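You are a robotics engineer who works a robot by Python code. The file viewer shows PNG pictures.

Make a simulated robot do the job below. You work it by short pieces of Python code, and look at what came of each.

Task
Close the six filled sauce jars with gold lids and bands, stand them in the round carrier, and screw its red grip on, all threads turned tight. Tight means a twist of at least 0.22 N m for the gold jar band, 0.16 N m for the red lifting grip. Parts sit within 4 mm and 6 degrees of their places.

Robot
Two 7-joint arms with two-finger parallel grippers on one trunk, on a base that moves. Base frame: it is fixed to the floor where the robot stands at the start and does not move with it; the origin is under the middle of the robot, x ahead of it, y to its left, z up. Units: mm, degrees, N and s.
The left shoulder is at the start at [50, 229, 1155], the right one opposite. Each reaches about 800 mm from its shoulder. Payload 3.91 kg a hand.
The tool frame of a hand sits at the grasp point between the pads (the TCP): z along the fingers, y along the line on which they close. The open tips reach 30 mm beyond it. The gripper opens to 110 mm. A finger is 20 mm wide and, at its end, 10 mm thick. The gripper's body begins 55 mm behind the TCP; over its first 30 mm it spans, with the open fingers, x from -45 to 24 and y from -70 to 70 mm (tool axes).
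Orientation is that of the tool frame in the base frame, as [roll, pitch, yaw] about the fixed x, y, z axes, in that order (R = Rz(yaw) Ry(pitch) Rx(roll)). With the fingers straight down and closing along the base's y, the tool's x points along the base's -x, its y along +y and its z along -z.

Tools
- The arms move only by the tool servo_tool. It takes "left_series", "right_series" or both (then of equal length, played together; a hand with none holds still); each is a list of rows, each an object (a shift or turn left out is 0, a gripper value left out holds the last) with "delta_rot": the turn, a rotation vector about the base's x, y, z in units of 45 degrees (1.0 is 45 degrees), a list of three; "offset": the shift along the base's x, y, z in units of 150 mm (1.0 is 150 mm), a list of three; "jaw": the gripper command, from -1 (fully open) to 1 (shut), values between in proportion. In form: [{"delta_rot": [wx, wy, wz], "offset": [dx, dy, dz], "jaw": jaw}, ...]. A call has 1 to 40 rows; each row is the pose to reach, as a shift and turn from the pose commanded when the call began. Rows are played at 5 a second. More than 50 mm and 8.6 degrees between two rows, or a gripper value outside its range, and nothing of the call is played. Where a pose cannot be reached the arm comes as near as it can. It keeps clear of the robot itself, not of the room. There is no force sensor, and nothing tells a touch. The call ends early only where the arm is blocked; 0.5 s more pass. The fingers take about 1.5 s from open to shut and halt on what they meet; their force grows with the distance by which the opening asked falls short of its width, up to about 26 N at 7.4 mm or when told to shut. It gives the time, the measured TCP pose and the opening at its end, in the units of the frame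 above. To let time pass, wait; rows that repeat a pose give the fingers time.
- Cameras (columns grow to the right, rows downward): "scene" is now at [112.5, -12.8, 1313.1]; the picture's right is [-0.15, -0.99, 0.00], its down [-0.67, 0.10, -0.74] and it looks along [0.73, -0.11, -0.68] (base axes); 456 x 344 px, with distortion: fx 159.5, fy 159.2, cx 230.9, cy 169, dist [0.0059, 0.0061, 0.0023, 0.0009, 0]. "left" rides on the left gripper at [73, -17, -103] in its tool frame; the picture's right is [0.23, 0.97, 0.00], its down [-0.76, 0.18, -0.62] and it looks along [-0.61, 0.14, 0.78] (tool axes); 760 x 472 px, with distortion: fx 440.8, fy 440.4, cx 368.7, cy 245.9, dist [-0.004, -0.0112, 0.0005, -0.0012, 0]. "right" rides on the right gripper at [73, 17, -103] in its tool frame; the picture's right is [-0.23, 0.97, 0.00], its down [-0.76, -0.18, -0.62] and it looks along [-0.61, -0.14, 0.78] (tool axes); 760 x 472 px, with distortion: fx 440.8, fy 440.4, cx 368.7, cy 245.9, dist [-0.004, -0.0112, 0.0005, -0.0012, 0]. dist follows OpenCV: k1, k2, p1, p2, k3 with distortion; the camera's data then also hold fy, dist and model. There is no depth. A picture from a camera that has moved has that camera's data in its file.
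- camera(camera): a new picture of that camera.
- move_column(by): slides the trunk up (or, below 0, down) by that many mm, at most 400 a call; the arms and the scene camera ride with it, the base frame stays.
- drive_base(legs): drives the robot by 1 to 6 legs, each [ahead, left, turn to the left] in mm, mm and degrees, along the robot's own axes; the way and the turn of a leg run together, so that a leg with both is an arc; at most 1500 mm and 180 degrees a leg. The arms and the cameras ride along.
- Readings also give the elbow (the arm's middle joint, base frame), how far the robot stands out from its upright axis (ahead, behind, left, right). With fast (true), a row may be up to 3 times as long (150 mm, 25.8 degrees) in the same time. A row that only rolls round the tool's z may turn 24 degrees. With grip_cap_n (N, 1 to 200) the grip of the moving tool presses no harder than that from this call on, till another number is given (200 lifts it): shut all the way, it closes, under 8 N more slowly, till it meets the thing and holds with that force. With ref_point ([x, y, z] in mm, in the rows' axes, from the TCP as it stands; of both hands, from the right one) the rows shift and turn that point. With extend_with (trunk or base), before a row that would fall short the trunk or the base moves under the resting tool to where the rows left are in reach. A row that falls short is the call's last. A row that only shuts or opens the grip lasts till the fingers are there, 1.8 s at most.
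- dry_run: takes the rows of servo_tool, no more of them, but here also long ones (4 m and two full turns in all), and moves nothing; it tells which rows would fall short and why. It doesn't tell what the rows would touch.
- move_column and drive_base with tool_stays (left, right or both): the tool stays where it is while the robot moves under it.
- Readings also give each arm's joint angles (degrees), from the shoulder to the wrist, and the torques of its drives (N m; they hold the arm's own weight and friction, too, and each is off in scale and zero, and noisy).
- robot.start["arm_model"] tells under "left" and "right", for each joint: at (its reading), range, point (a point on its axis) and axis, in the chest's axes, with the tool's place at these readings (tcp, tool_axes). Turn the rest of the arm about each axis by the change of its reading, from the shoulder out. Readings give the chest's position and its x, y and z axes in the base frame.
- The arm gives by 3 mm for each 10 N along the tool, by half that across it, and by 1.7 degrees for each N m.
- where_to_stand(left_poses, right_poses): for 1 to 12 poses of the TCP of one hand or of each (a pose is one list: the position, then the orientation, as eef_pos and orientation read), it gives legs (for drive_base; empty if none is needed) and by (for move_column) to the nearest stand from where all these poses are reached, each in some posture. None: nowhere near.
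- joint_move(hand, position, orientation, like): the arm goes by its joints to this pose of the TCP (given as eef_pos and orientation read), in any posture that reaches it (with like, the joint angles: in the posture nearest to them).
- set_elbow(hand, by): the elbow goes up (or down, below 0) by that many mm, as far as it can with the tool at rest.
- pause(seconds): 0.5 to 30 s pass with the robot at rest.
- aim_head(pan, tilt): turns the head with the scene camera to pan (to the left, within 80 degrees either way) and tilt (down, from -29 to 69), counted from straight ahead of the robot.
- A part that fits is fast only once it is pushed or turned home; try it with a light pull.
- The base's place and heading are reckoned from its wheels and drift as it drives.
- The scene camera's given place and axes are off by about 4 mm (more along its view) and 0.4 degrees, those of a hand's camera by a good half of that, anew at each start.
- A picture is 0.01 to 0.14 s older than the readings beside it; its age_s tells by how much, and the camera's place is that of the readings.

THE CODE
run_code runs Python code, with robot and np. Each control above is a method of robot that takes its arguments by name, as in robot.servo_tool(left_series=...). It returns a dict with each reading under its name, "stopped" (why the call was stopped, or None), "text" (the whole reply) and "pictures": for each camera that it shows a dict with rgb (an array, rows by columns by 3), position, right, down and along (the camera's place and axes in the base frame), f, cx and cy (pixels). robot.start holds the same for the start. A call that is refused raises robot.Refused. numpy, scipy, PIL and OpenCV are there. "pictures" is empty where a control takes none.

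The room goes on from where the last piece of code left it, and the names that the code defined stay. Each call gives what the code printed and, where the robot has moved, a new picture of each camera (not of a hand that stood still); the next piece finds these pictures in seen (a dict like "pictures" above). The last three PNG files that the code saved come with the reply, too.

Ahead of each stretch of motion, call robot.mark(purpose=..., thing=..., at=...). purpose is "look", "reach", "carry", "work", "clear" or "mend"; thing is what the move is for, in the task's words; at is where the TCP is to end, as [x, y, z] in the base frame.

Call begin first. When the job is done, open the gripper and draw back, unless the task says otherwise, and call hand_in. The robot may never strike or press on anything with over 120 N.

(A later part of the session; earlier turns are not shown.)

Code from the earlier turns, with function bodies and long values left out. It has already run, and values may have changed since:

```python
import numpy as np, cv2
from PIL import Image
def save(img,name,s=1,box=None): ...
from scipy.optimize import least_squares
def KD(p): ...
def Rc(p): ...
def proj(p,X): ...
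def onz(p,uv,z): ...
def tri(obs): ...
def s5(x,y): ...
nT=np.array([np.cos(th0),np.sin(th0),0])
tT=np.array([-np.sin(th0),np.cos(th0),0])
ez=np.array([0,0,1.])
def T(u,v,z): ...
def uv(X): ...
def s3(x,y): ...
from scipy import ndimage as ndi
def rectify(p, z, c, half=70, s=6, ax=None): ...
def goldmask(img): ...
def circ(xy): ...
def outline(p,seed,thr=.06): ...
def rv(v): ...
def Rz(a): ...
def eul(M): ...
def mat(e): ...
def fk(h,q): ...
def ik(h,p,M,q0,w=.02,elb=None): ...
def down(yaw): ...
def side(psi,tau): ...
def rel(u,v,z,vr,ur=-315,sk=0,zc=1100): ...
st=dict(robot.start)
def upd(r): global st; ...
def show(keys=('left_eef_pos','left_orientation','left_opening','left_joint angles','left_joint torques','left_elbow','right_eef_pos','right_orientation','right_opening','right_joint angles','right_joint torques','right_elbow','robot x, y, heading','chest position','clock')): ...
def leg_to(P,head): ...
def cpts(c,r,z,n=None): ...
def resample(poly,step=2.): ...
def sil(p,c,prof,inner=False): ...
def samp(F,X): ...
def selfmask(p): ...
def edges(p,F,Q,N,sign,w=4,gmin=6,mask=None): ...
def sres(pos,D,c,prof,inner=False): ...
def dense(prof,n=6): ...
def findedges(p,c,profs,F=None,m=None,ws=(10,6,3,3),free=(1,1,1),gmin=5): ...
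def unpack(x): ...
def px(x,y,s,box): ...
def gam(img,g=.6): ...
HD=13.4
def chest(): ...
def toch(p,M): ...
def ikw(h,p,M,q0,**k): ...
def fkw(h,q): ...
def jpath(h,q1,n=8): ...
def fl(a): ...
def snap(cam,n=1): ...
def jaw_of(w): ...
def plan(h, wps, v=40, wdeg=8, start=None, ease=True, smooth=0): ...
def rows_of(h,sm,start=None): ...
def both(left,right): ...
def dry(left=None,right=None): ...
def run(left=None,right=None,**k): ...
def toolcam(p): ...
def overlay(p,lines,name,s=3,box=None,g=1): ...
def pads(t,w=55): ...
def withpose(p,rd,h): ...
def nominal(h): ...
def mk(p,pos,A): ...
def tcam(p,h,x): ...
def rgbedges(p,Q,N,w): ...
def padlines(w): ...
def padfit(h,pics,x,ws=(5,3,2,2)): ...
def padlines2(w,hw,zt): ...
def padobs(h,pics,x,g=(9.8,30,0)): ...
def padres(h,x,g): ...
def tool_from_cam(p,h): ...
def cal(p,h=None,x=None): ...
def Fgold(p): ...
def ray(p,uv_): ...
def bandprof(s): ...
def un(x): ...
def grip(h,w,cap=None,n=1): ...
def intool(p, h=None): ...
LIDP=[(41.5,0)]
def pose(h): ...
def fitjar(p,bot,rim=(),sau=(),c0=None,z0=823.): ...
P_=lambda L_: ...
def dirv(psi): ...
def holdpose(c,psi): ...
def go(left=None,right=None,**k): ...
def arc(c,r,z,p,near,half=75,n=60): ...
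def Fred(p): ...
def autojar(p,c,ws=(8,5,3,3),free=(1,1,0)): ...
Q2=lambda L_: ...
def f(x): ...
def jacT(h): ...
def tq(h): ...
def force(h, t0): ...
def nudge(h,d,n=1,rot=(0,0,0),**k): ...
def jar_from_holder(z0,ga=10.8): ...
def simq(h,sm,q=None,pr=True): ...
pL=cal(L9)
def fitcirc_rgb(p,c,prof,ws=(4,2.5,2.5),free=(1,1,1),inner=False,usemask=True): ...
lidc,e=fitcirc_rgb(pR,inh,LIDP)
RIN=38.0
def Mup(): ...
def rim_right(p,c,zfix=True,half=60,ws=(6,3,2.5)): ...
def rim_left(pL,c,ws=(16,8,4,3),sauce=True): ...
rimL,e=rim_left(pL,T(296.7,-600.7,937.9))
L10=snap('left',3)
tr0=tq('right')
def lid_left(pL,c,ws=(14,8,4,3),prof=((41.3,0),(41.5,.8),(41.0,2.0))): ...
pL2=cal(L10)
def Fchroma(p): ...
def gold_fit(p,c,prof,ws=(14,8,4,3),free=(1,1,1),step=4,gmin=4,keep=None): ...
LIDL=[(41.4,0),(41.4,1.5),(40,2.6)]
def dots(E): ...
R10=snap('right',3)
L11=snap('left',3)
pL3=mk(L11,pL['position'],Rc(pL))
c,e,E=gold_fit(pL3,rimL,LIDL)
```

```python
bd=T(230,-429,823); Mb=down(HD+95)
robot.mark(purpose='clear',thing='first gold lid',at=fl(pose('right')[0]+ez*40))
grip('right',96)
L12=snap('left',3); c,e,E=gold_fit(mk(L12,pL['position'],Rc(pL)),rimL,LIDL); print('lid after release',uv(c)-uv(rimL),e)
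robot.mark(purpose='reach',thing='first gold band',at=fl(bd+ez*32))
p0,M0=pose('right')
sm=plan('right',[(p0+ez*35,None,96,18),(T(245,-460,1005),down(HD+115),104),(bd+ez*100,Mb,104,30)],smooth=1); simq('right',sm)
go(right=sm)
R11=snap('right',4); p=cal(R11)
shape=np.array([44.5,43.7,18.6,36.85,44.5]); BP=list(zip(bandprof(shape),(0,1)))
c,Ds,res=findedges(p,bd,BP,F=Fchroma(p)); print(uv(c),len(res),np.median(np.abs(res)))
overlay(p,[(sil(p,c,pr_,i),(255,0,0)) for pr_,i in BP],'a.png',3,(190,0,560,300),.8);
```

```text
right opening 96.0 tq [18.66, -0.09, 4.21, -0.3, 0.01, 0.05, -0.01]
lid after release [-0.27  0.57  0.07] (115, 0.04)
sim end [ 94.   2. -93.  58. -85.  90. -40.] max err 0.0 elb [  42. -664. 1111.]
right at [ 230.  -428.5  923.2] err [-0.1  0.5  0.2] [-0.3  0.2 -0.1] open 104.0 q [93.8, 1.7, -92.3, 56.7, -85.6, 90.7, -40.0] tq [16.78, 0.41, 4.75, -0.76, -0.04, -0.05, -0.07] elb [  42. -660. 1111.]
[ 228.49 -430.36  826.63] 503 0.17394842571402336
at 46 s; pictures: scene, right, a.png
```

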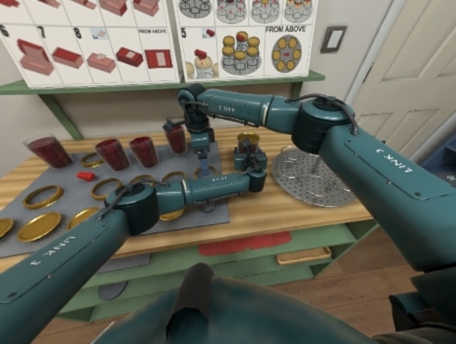

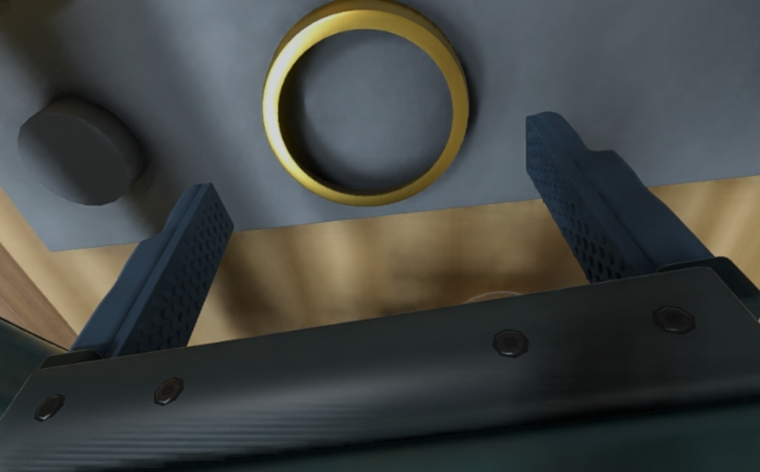

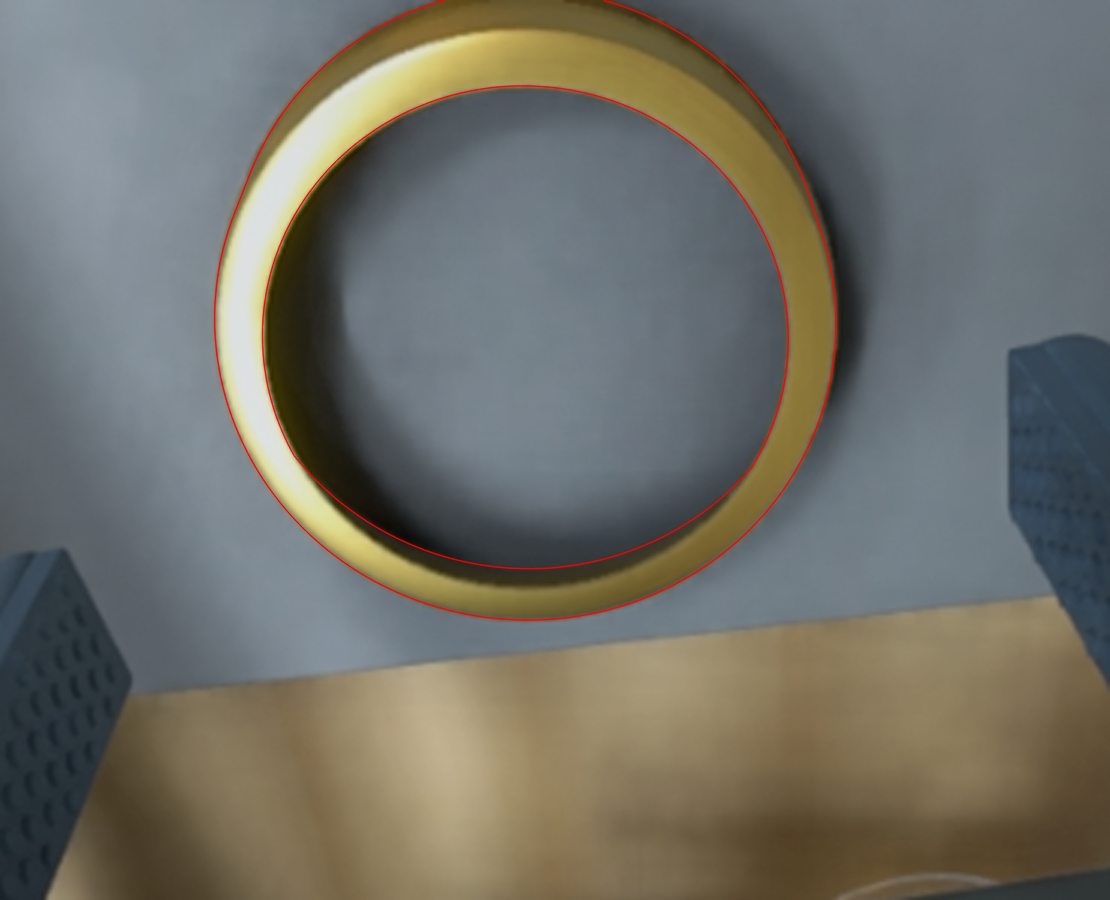

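```python
def band_fit(p,c,sc=1.,free=(1,1,1),ws=(8,4,3,3)):
    bp=list(zip(bandprof(shape*sc),(0,1))); c,Ds,res=findedges(p,c,bp,F=Fchroma(p),free=free,ws=ws); return c,(len(res),round(float(np.median(np.abs(res))),2)),Ds
for sc in (1,1.01,1.02): c,e,Ds=band_fit(p,bd,sc); print(sc,uv(c),e, band_fit(intool(R11),[0,0,-98],sc)[0])
c=band_fit(intool(R11),[0,0,-98],1.01)[0]; p0,M0=pose('right'); tg=p0+M0@(c*[1,-1,-1]); tg[2]=858; print(uv(tg))
go(right=plan('right',[(tg,Mb,104,14)]))
R12=snap('right',4)
for sc in (1,1.01,1.02): print(sc,band_fit(intool(R12),[0,0,-33],sc)[:2])
```

```text
1 [ 228.49 -430.36  826.63] (503, 0.17) [ -1.25   1.46 -96.61]
1.01 [ 228.36 -431.12  824.65] (503, 0.18) [ -1.99   1.64 -98.6 ]
1.02 [ 228.23 -431.88  822.67] (503, 0.18) [  -2.73    1.83 -100.58]
[ 228.11 -431.11  858.  ]
right at [ 230.7 -431.4  860.6] err [2.6 0.3 2.6] [ 0.1 -0.2 -0. ] open 103.8 q [88.1, 2.5, -95.0, 57.8, -89.0, 84.4, -39.7] tq [13.65, 0.06, 3.49, -0.22, -0.09, 0.01, -0.07] elb [  43. -665. 1078.]
1 (array([  0.71,   1.02, -33.88]), (737, 0.14))
1.01 (array([ -0.01,   1.21, -35.24]), (737, 0.15))
1.02 (array([ -0.73,   1.39, -36.6 ]), (737, 0.15))
at 48 s; pictures: scene, right
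```

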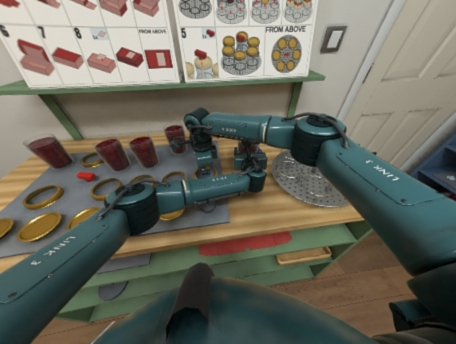

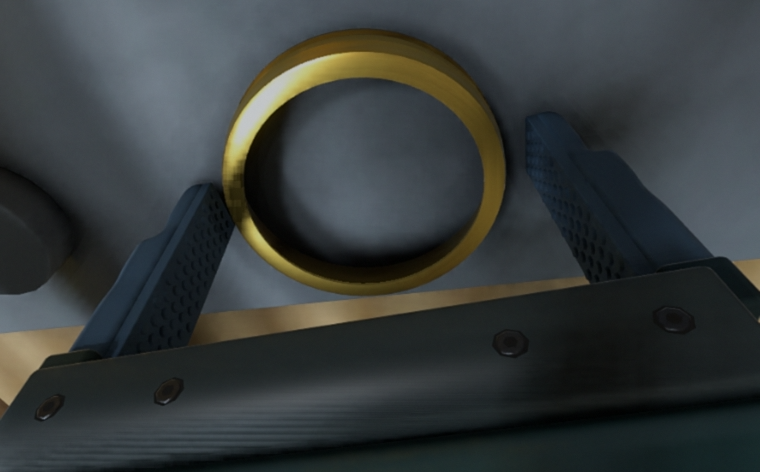

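```python
print(st['left_joint torques'],uv(pose('left')[0]),st['right_joint torques'],st['chest position'])
print(uv(cal(R12)['tcp_c']),uv(R12['tcp']))
Sx=snap('scene',6); save(gam(Sx['rgb'],.7),'a.png',7,(130,90,350,240))
Lx=snap('left',2); save(Lx['rgb'],'b.png',1.5)
```

```text
[11.16, -2.75, 5.32, 3.66, -0.13, -0.1, -0.08] [ 289.74 -598.91  879.23] [13.65, 0.06, 3.49, -0.22, -0.09, 0.01, -0.07] [237.1, -397.7, 1089.6]
[ 230.56 -431.64  861.28] [ 230.87 -431.22  860.  ]
at 48 s; pictures: a.png, b.png
```

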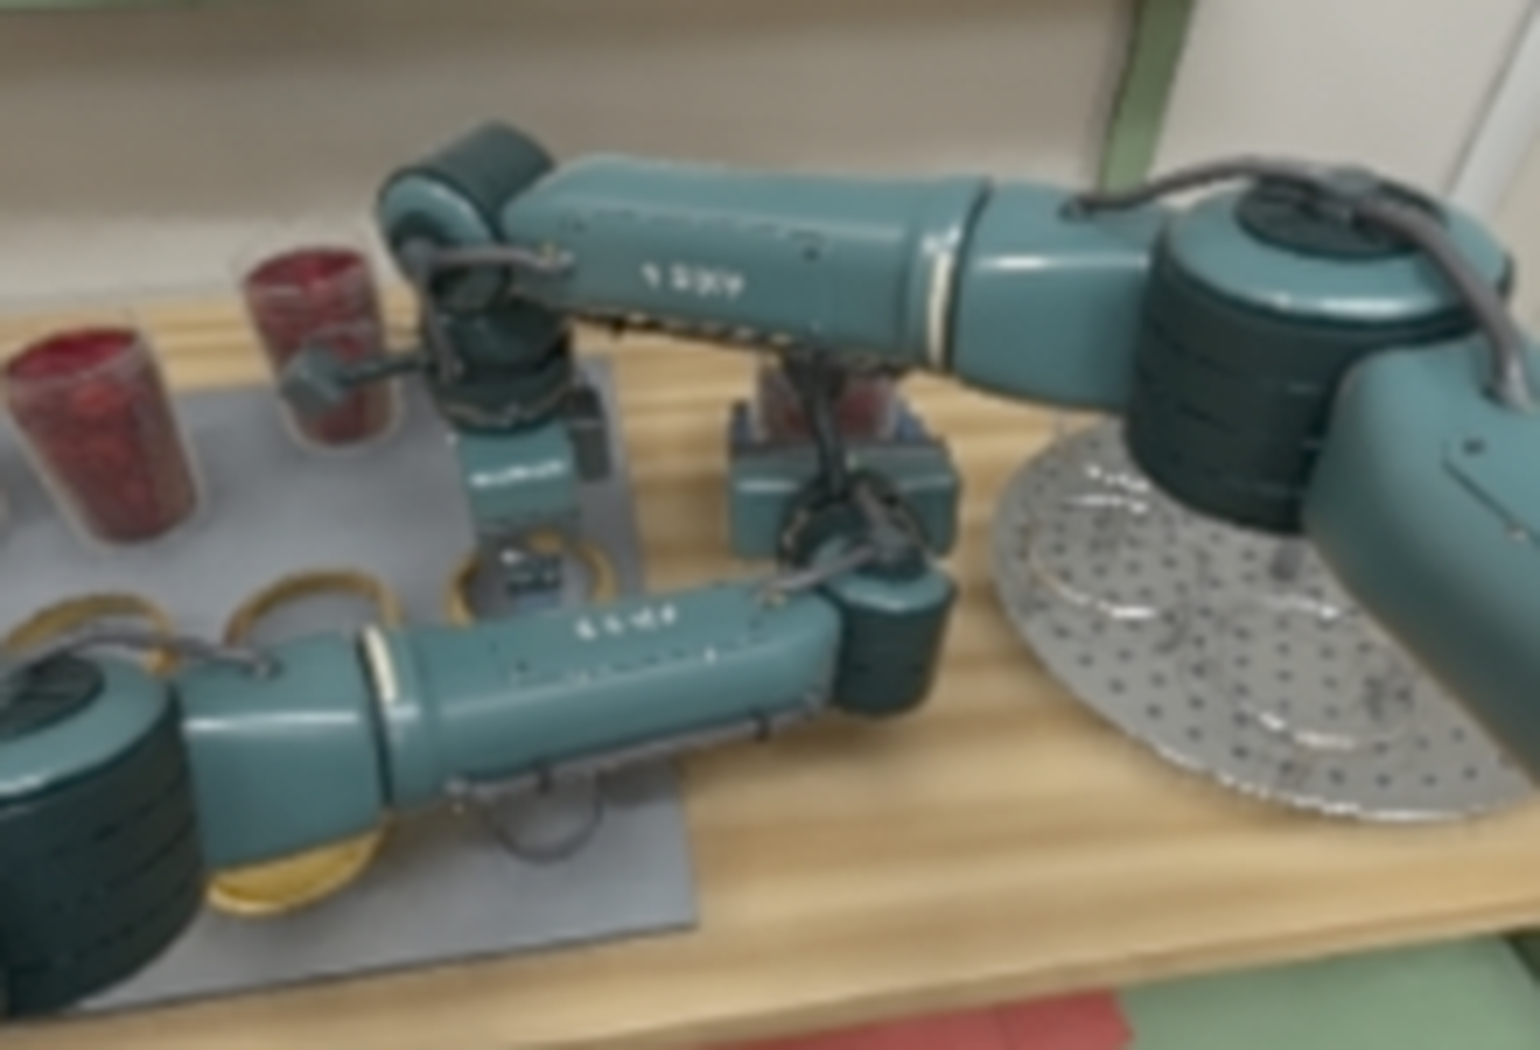

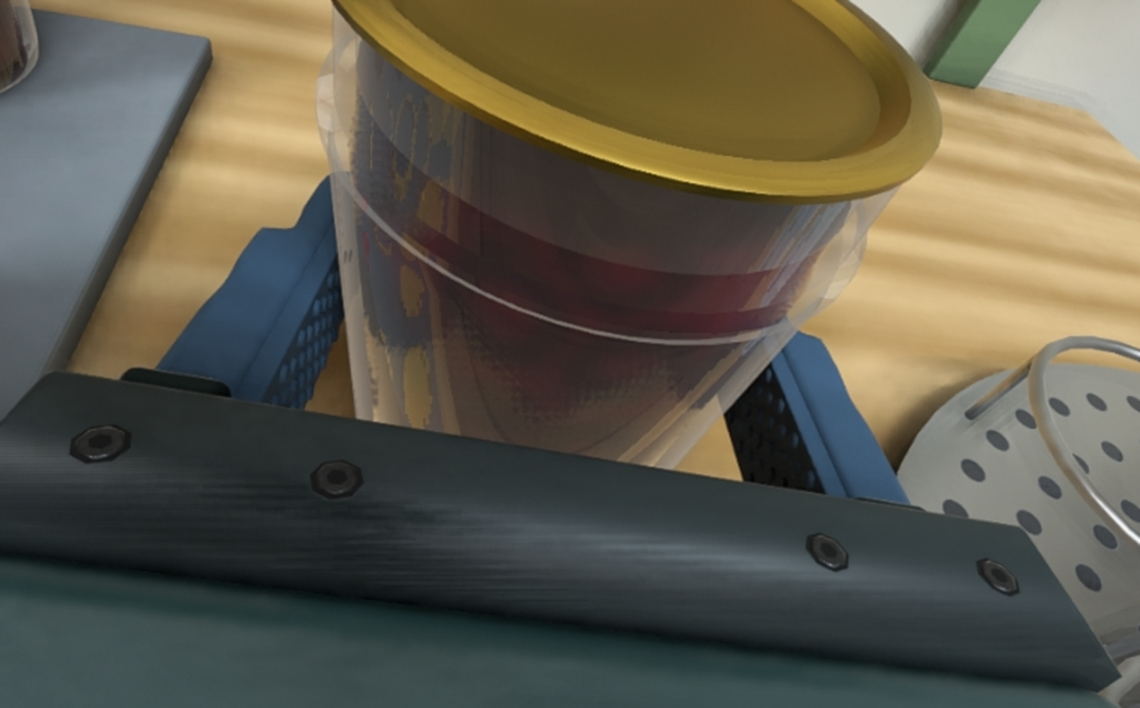

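```python
grip('right',0,14)
R13=snap('right',4)
for sc in (.97,.98,.99,1,1.01): print(sc,band_fit(intool(R13),[0,0,-33],sc)[:2])
print(uv(pose('right')[0]))
save(gam(R13['rgb'],.6),'a.png',3.5,(160,10,600,320))
```

```text
right opening 88.2 tq [14.98, 0.61, 3.74, 0.15, 0.16, -0.03, -0.02]
0.97 (array([  3.08,  -0.27, -29.64]), (715, 0.13))
0.98 (array([  2.36,  -0.1 , -31.  ]), (716, 0.13))
0.99 (array([  1.64,   0.08, -32.35]), (716, 0.13))
1 (array([  0.92,   0.25, -33.71]), (716, 0.13))
1.01 (array([  0.2 ,   0.42, -35.07]), (717, 0.14))
[ 229.55 -431.56  860.31]
at 49 s; pictures: scene, right, a.png
```

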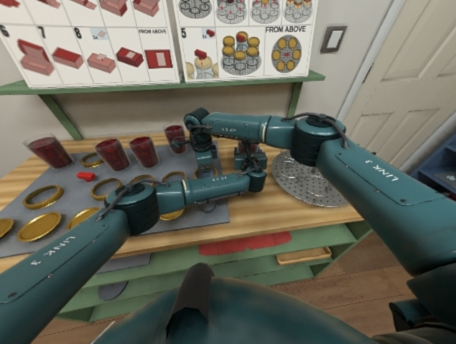

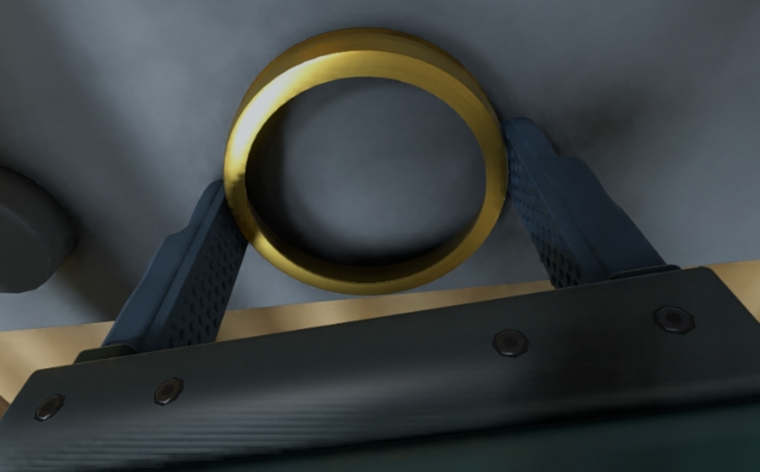

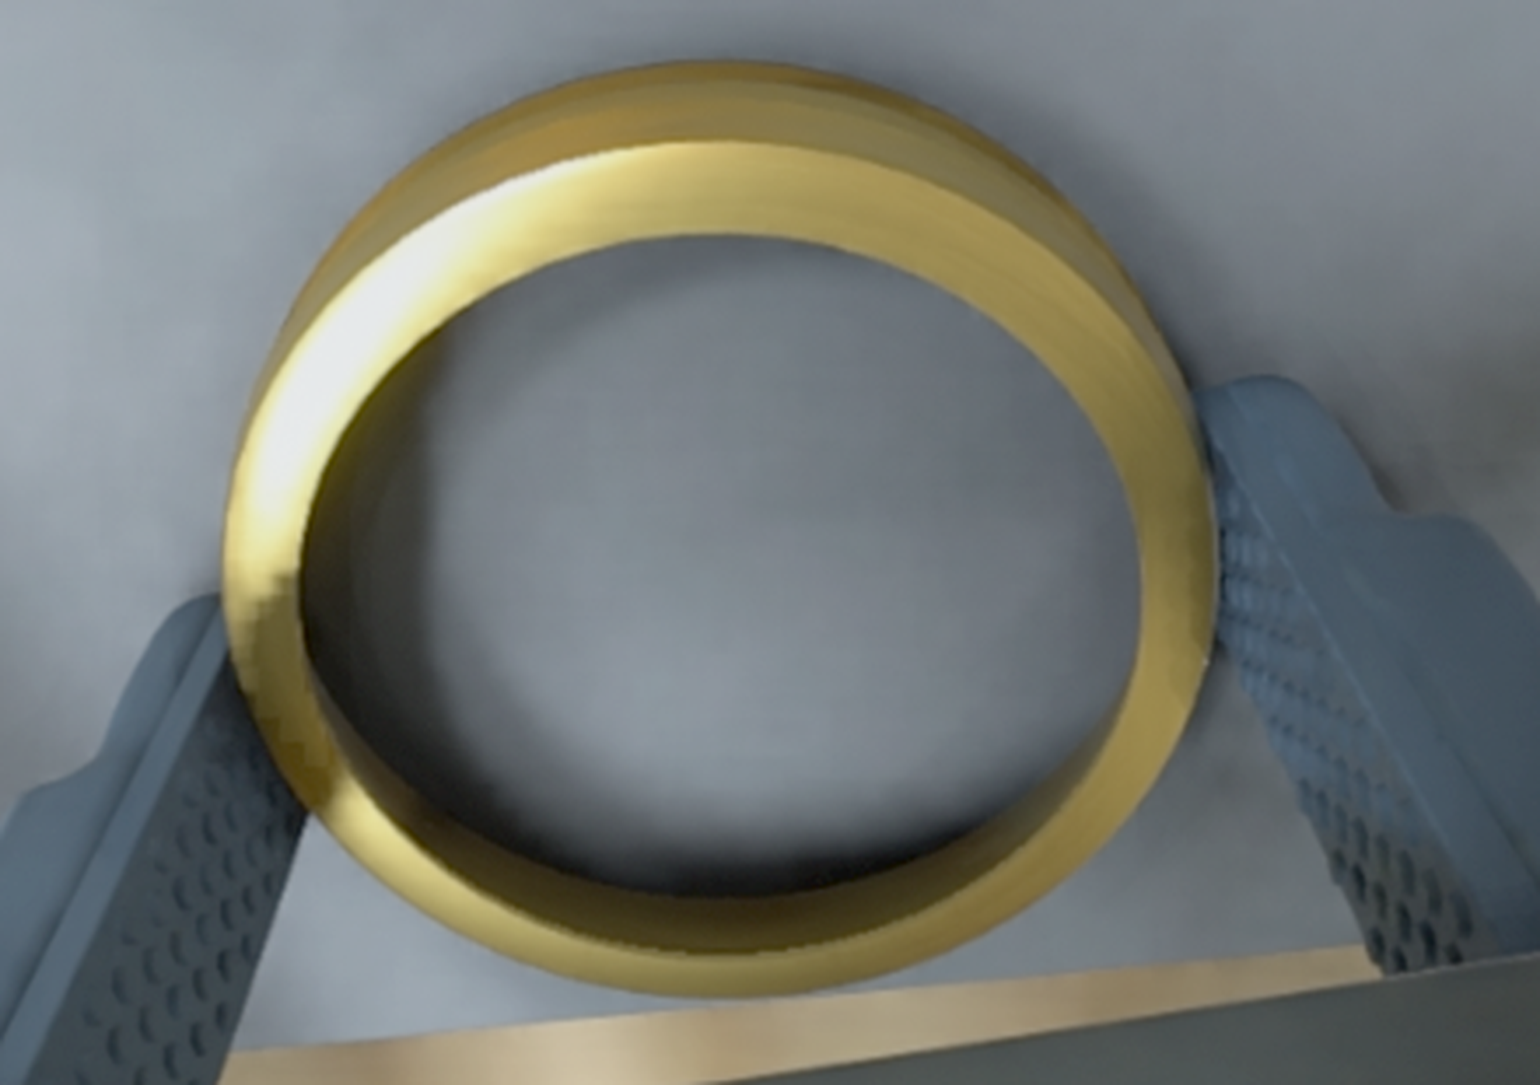

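```python
bin_=band_fit(intool(R13),[0,0,-33],.995)[0]; print(bin_)
rimW=T(296.3,-599.6,937.2)
Ms=down(HD+199); tg=rimW+ez*(2.6+7)-Ms@(bin_*[1,-1,-1]); print(uv(tg))
robot.mark(purpose='carry',thing='first gold band',at=fl(tg-ez*20))
p0,M0=pose('right')
sm=plan('right',[(p0+ez*40,None,None,20),(T(255,-440,975),down(HD+110),None),(T(300,-505,1010),down(HD+155),None),(tg+ez*25,Ms,None),(tg,Ms,None,10)],smooth=1); simq('right',sm)
go(right=sm)
R14=snap('right',4); L13=snap('left',4)
save(gam(R14['rgb'],.8),'a.png',4,(190,0,560,310)); save(gam(L13['rgb'],.8),'b.png',3,(170,0,670,260))
```

```text
[  1.28   0.16 -33.03]
[ 297.46 -599.03  979.83]
sim end [  98.   16.  -89.   47.  -86.   97. -168.] max err 0.0 elb [  33. -736. 1131.]
right at [ 296.  -601.3  979.1] err [-0.9 -2.5 -0.8] [ 0.4  0.1 -0. ] open 87.2 q [97.5, 16.5, -88.8, 47.8, -86.6, 97.0, -167.4] tq [18.13, 0.78, 3.96, -0.05, -0.07, -0.05, 0.03] elb [  32. -740. 1128.]
at 54 s; pictures: scene, right, a.png, b.png
```

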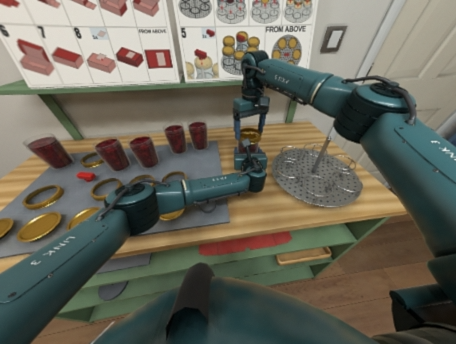

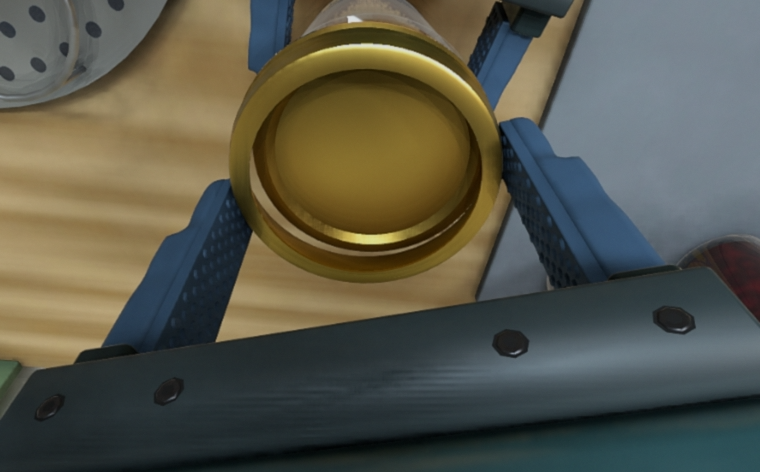

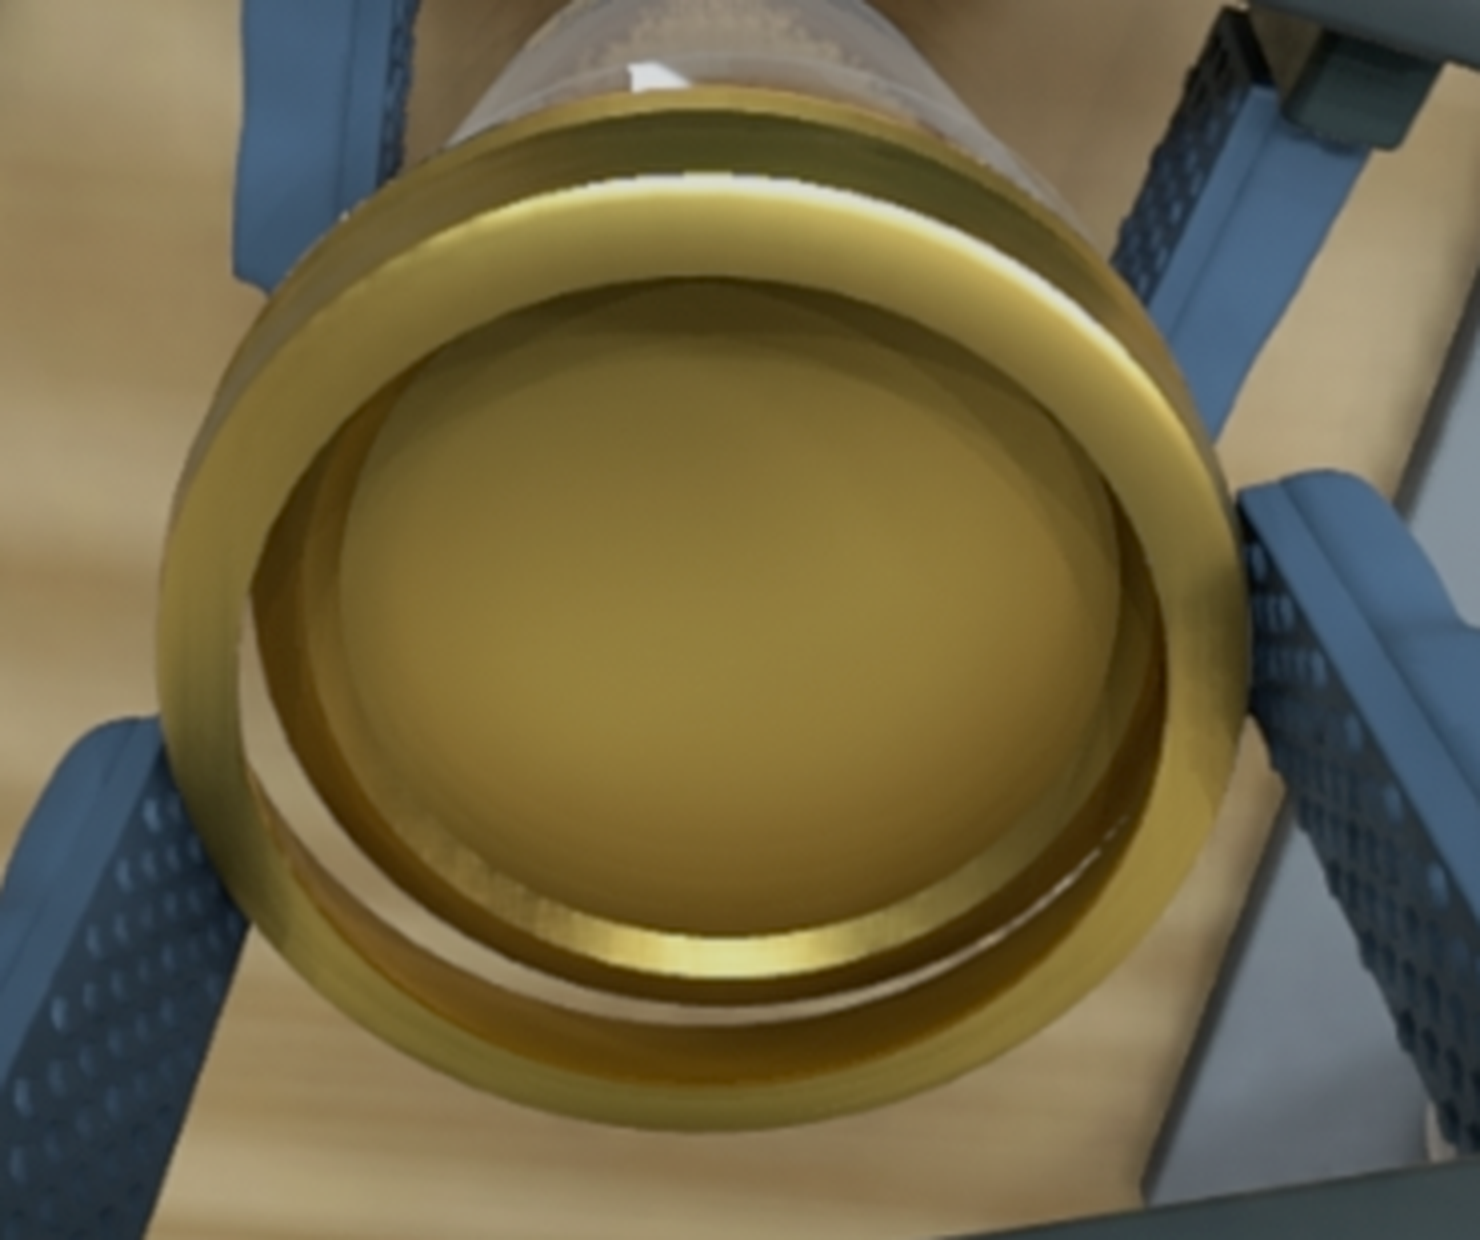

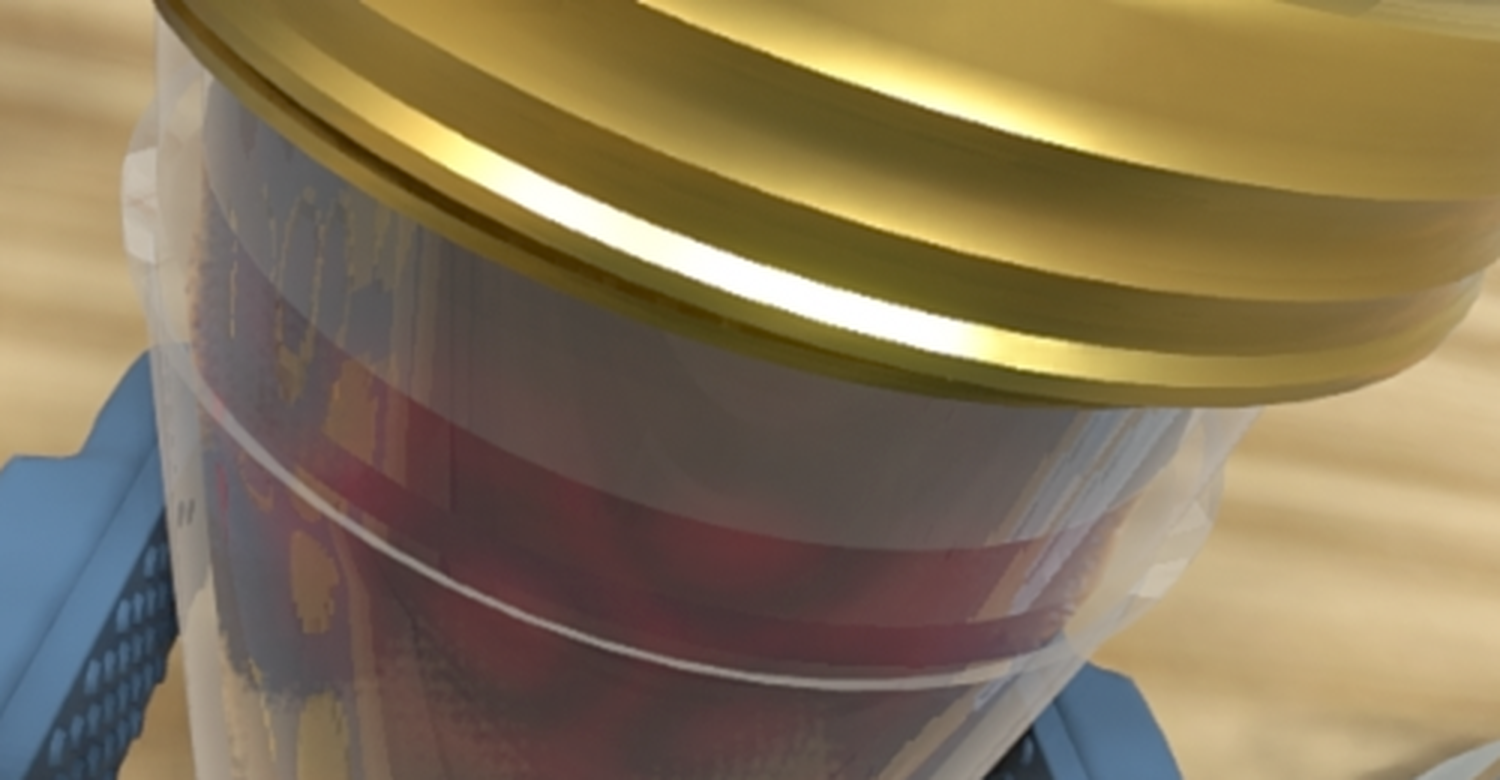

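```python
def tilted(p,c,ay,ax=0):
    A=rv([np.radians(ax),np.radians(ay),0]); return mk(p,A.T@(p['position']-c)+c,Rc(p)@A)
def multi_fit(p,c,curves,tilt=False,ws=(5,3,2.5),free=(1,1,1),step=3):
    # curves: (profile, inner, keep(Q)) fitted with colour edges
    x=np.r_[c,0.]; fr=np.array(list(free)+[tilt],bool); m=selfmask(p).astype(float); H,W=m.shape
    for w in ws:
        q=tilted(p,x[:3],x[3]); Es=[]
        for prof,inn,keep in curves:
            Q,N=resample(sil(q,x[:3],prof,inn),step); k=(Q[:,0]>6)&(Q[:,0]<W-7)&(Q[:,1]>6)&(Q[:,1]<H-7)&(samp(m,Q)<.2)
            if keep: k&=keep(Q,N)
            Es.append(rgbedges(p,Q[k],N[k],w))
        Dc=[ray(p,E)@Rc(p).T for E in Es]
        def f(y):
            z=x.copy(); z[fr]=y; q=tilted(p,z[:3],z[3]); A=Rc(q); return np.concatenate([sres(q['position'],D@A,z[:3],pr_,inn) for D,(pr_,inn,_) in zip(Dc,curves)])
        r=least_squares(f,x[fr],loss='cauchy',f_scale=.07*w); x[fr]=r.x
    return x,(len(r.fun),round(float(np.median(np.abs(r.fun))),2)),Es
S_=shape*.995; BO,BI=bandprof(S_)
BC=[(BO,0,None),([BI[0]],1,None)]
pR=intool(R13); x13=multi_fit(pR,bin_,[(BO,0,None),([BI[0]],1,lambda Q,N:N[:,1]<.3)],True); print(x13[:2])
pR=intool(R14); x14=multi_fit(pR,[1.3,0,-38],BC,True,ws=(8,5,3,2.5)); print(x14[:2]); print(multi_fit(pR,[1.3,0,-38],BC,False,ws=(8,5,3,2.5))[:2])
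xl=multi_fit(pR,[0,2,-41],[(LIDP,0,lambda Q,N:N[:,1]>.35)],ws=(5,3,2),free=(1,1,0)); print('lid',xl[:2])
q=tilted(pR,x14[0][:3],x14[0][3])
overlay(pR,[(sil(q,x14[0][:3],pr_,i),(255,0,0)) for pr_,i,_ in BC]+[(sil(pR,xl[0][:3],LIDP),(0,255,0))],'a.png',4,(190,0,560,310),.8);
```

```text
(array([  1.65,   0.17, -32.32,  -0.25]), (396, 0.12))
(array([  1.58,   0.26, -39.08,  -0.36]), (451, 0.12))
(array([  1.4 ,   0.27, -39.3 ,   0.  ]), (453, 0.12))
lid (array([ -1.77,   3.05, -41.  ,   0.  ]), (81, 0.18))
at 54 s; pictures: a.png
```

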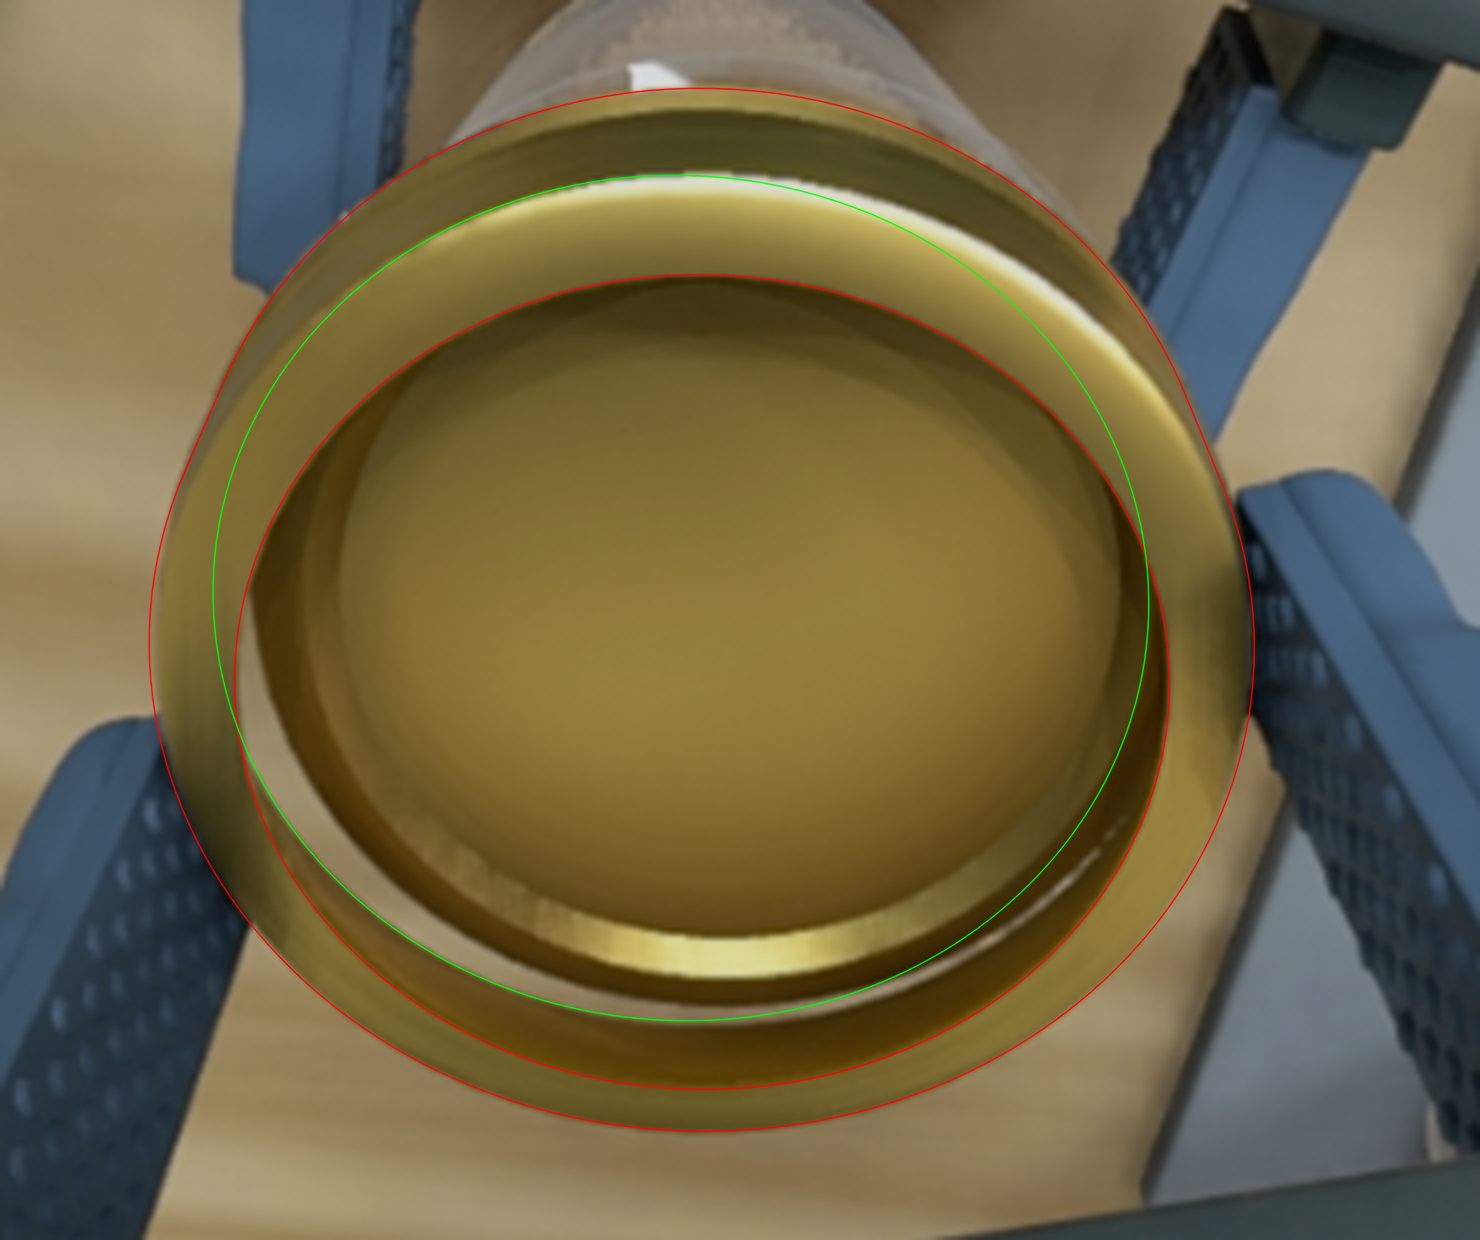

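```python
E=np.array([px(x,y,4,(190,0)) for x,y in [(253,600),(270,690),(310,790),(380,880),(480,948),(600,992),(720,1005),(850,990),(960,955),(1050,895)]]); D=ray(pR,E)
for z in (-39.5,-41): r=least_squares(lambda x:sres(pR['position'],D,[x[0],x[1],z],[(41.5,0)]),[0,0]); print(z,r.x,r.fun.round(1))
xl=multi_fit(pR,[*r.x,-40.5],[(LIDP,0,lambda Q,N:N[:,1]>.35)],ws=(2,1.5),free=(1,1,0)); print('lid',xl[:2])
pL4=mk(L13,pL['position'],Rc(pL))
E=np.array([px(x,y,3,(170,0)) for x,y in [(200,22),(300,110),(430,195),(560,262),(1200,407),(1300,400),(1400,372),(1460,325),(1483,275)]]); D=ray(pL4,E)
for rr in (44,44.5):
    r=least_squares(lambda x:sres(pL4['position'],D,x,[(rr-.5,0),(rr,1.3)]),rimL+ez*3); print(rr,uv(r.x)-uv(rimL),r.fun.round(1))
Image.fromarray(np.vstack([overlay(pL4,[],None,3,(170,0,670,160),.7),overlay(L12,[],None,3,(170,0,670,160),.7)])).save('a.png')
```

```text
-39.5 [ 0.11 -1.51] [-0.2 -0.3  0.2  0.6  0.2 -0.1 -0.4 -0.4  0.3  0.2]
-41 [-1.12 -1.  ] [ 0.1 -0.1  0.2  0.5  0.1 -0.3 -0.5 -0.4  0.5  0.5]
lid (array([ -0.52,  -1.31, -40.5 ,   0.  ]), (90, 0.05))
44 [-1.8  -1.45  3.12] [-0.1 -0.   0.1  0.2 -0.3 -0.1  0.2  0.  -0. ]
44.5 [-0.78 -1.8   2.78] [-0.1 -0.   0.1  0.2 -0.3 -0.1  0.2  0.  -0. ]
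at 54 s; pictures: a.png
```

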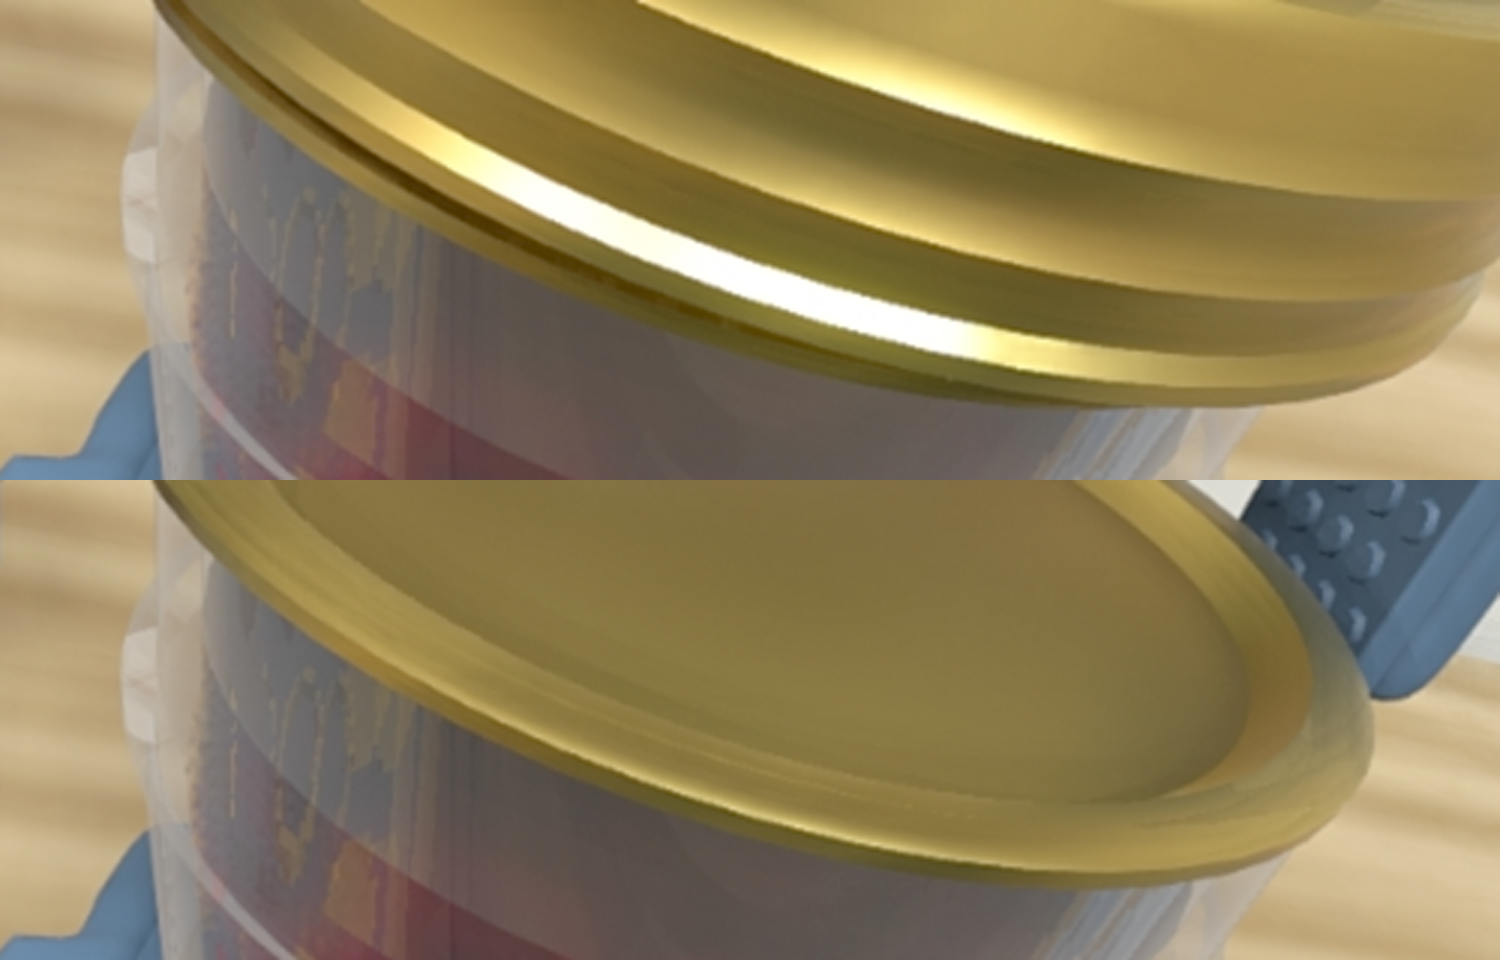

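```python
def seq(h,steps,**k):
    r=upd(robot.servo_tool(**{h+'_series':[{'offset':fl(np.array(s,float)/150)} for s in steps]},**k))
    p,M=pose(h); print(h,'at',uv(p).round(1),'eul',eul(M).round(1),'open',st[h+'_opening'],'tq',st[h+'_joint torques']); return r
def UV(du,dv,dz=0): return nT*du+tT*dv+ez*dz
tr0=tq('right'); d=UV(1.15,1.9)
seq('right',[d+ez*1,d,d-ez*3,d-ez*6,d-ez*8]); print(force('right',tr0))
def bandleft(P,c0):
    q=mk(P,pL['position'],Rc(pL)); c,e,E=gold_fit(q,c0,[(43.7,0),(44.3,1.3),(43.5,16)],ws=(20,12,6,3)); return c,e,E,q
def check(z0,name='b.png'):
    global Rk,Lk
    Rk=snap('right',2); Lk=snap('left',2)
    c,e,E,q=bandleft(Lk,rimL+ez*z0); print('band-rim (left cam)',uv(c)-uv(rimL),e)
    overlay(q,dots(E),name,2,None,.8)
    return c
c=check(-5); print('in hand',multi_fit(intool(Rk),[1.4,.2,-39.5],BC,True,ws=(8,5,3,2.5))[:2])
```

```text
right at [ 297.8 -598.5  968.2] eul [ 179.7    0.2 -147.7] open 87.1 tq [18.6, -0.42, 4.12, -0.45, 0.13, 0.12, -0.03]
[ 1.13 -0.45 -0.93]
band-rim (left cam) [-5.4   5.69  1.25] (69, 0.3)
in hand (array([  2.52,   0.29, -39.4 ,  -1.86]), (455, 0.12))
at 55 s; pictures: scene, right, b.png
```

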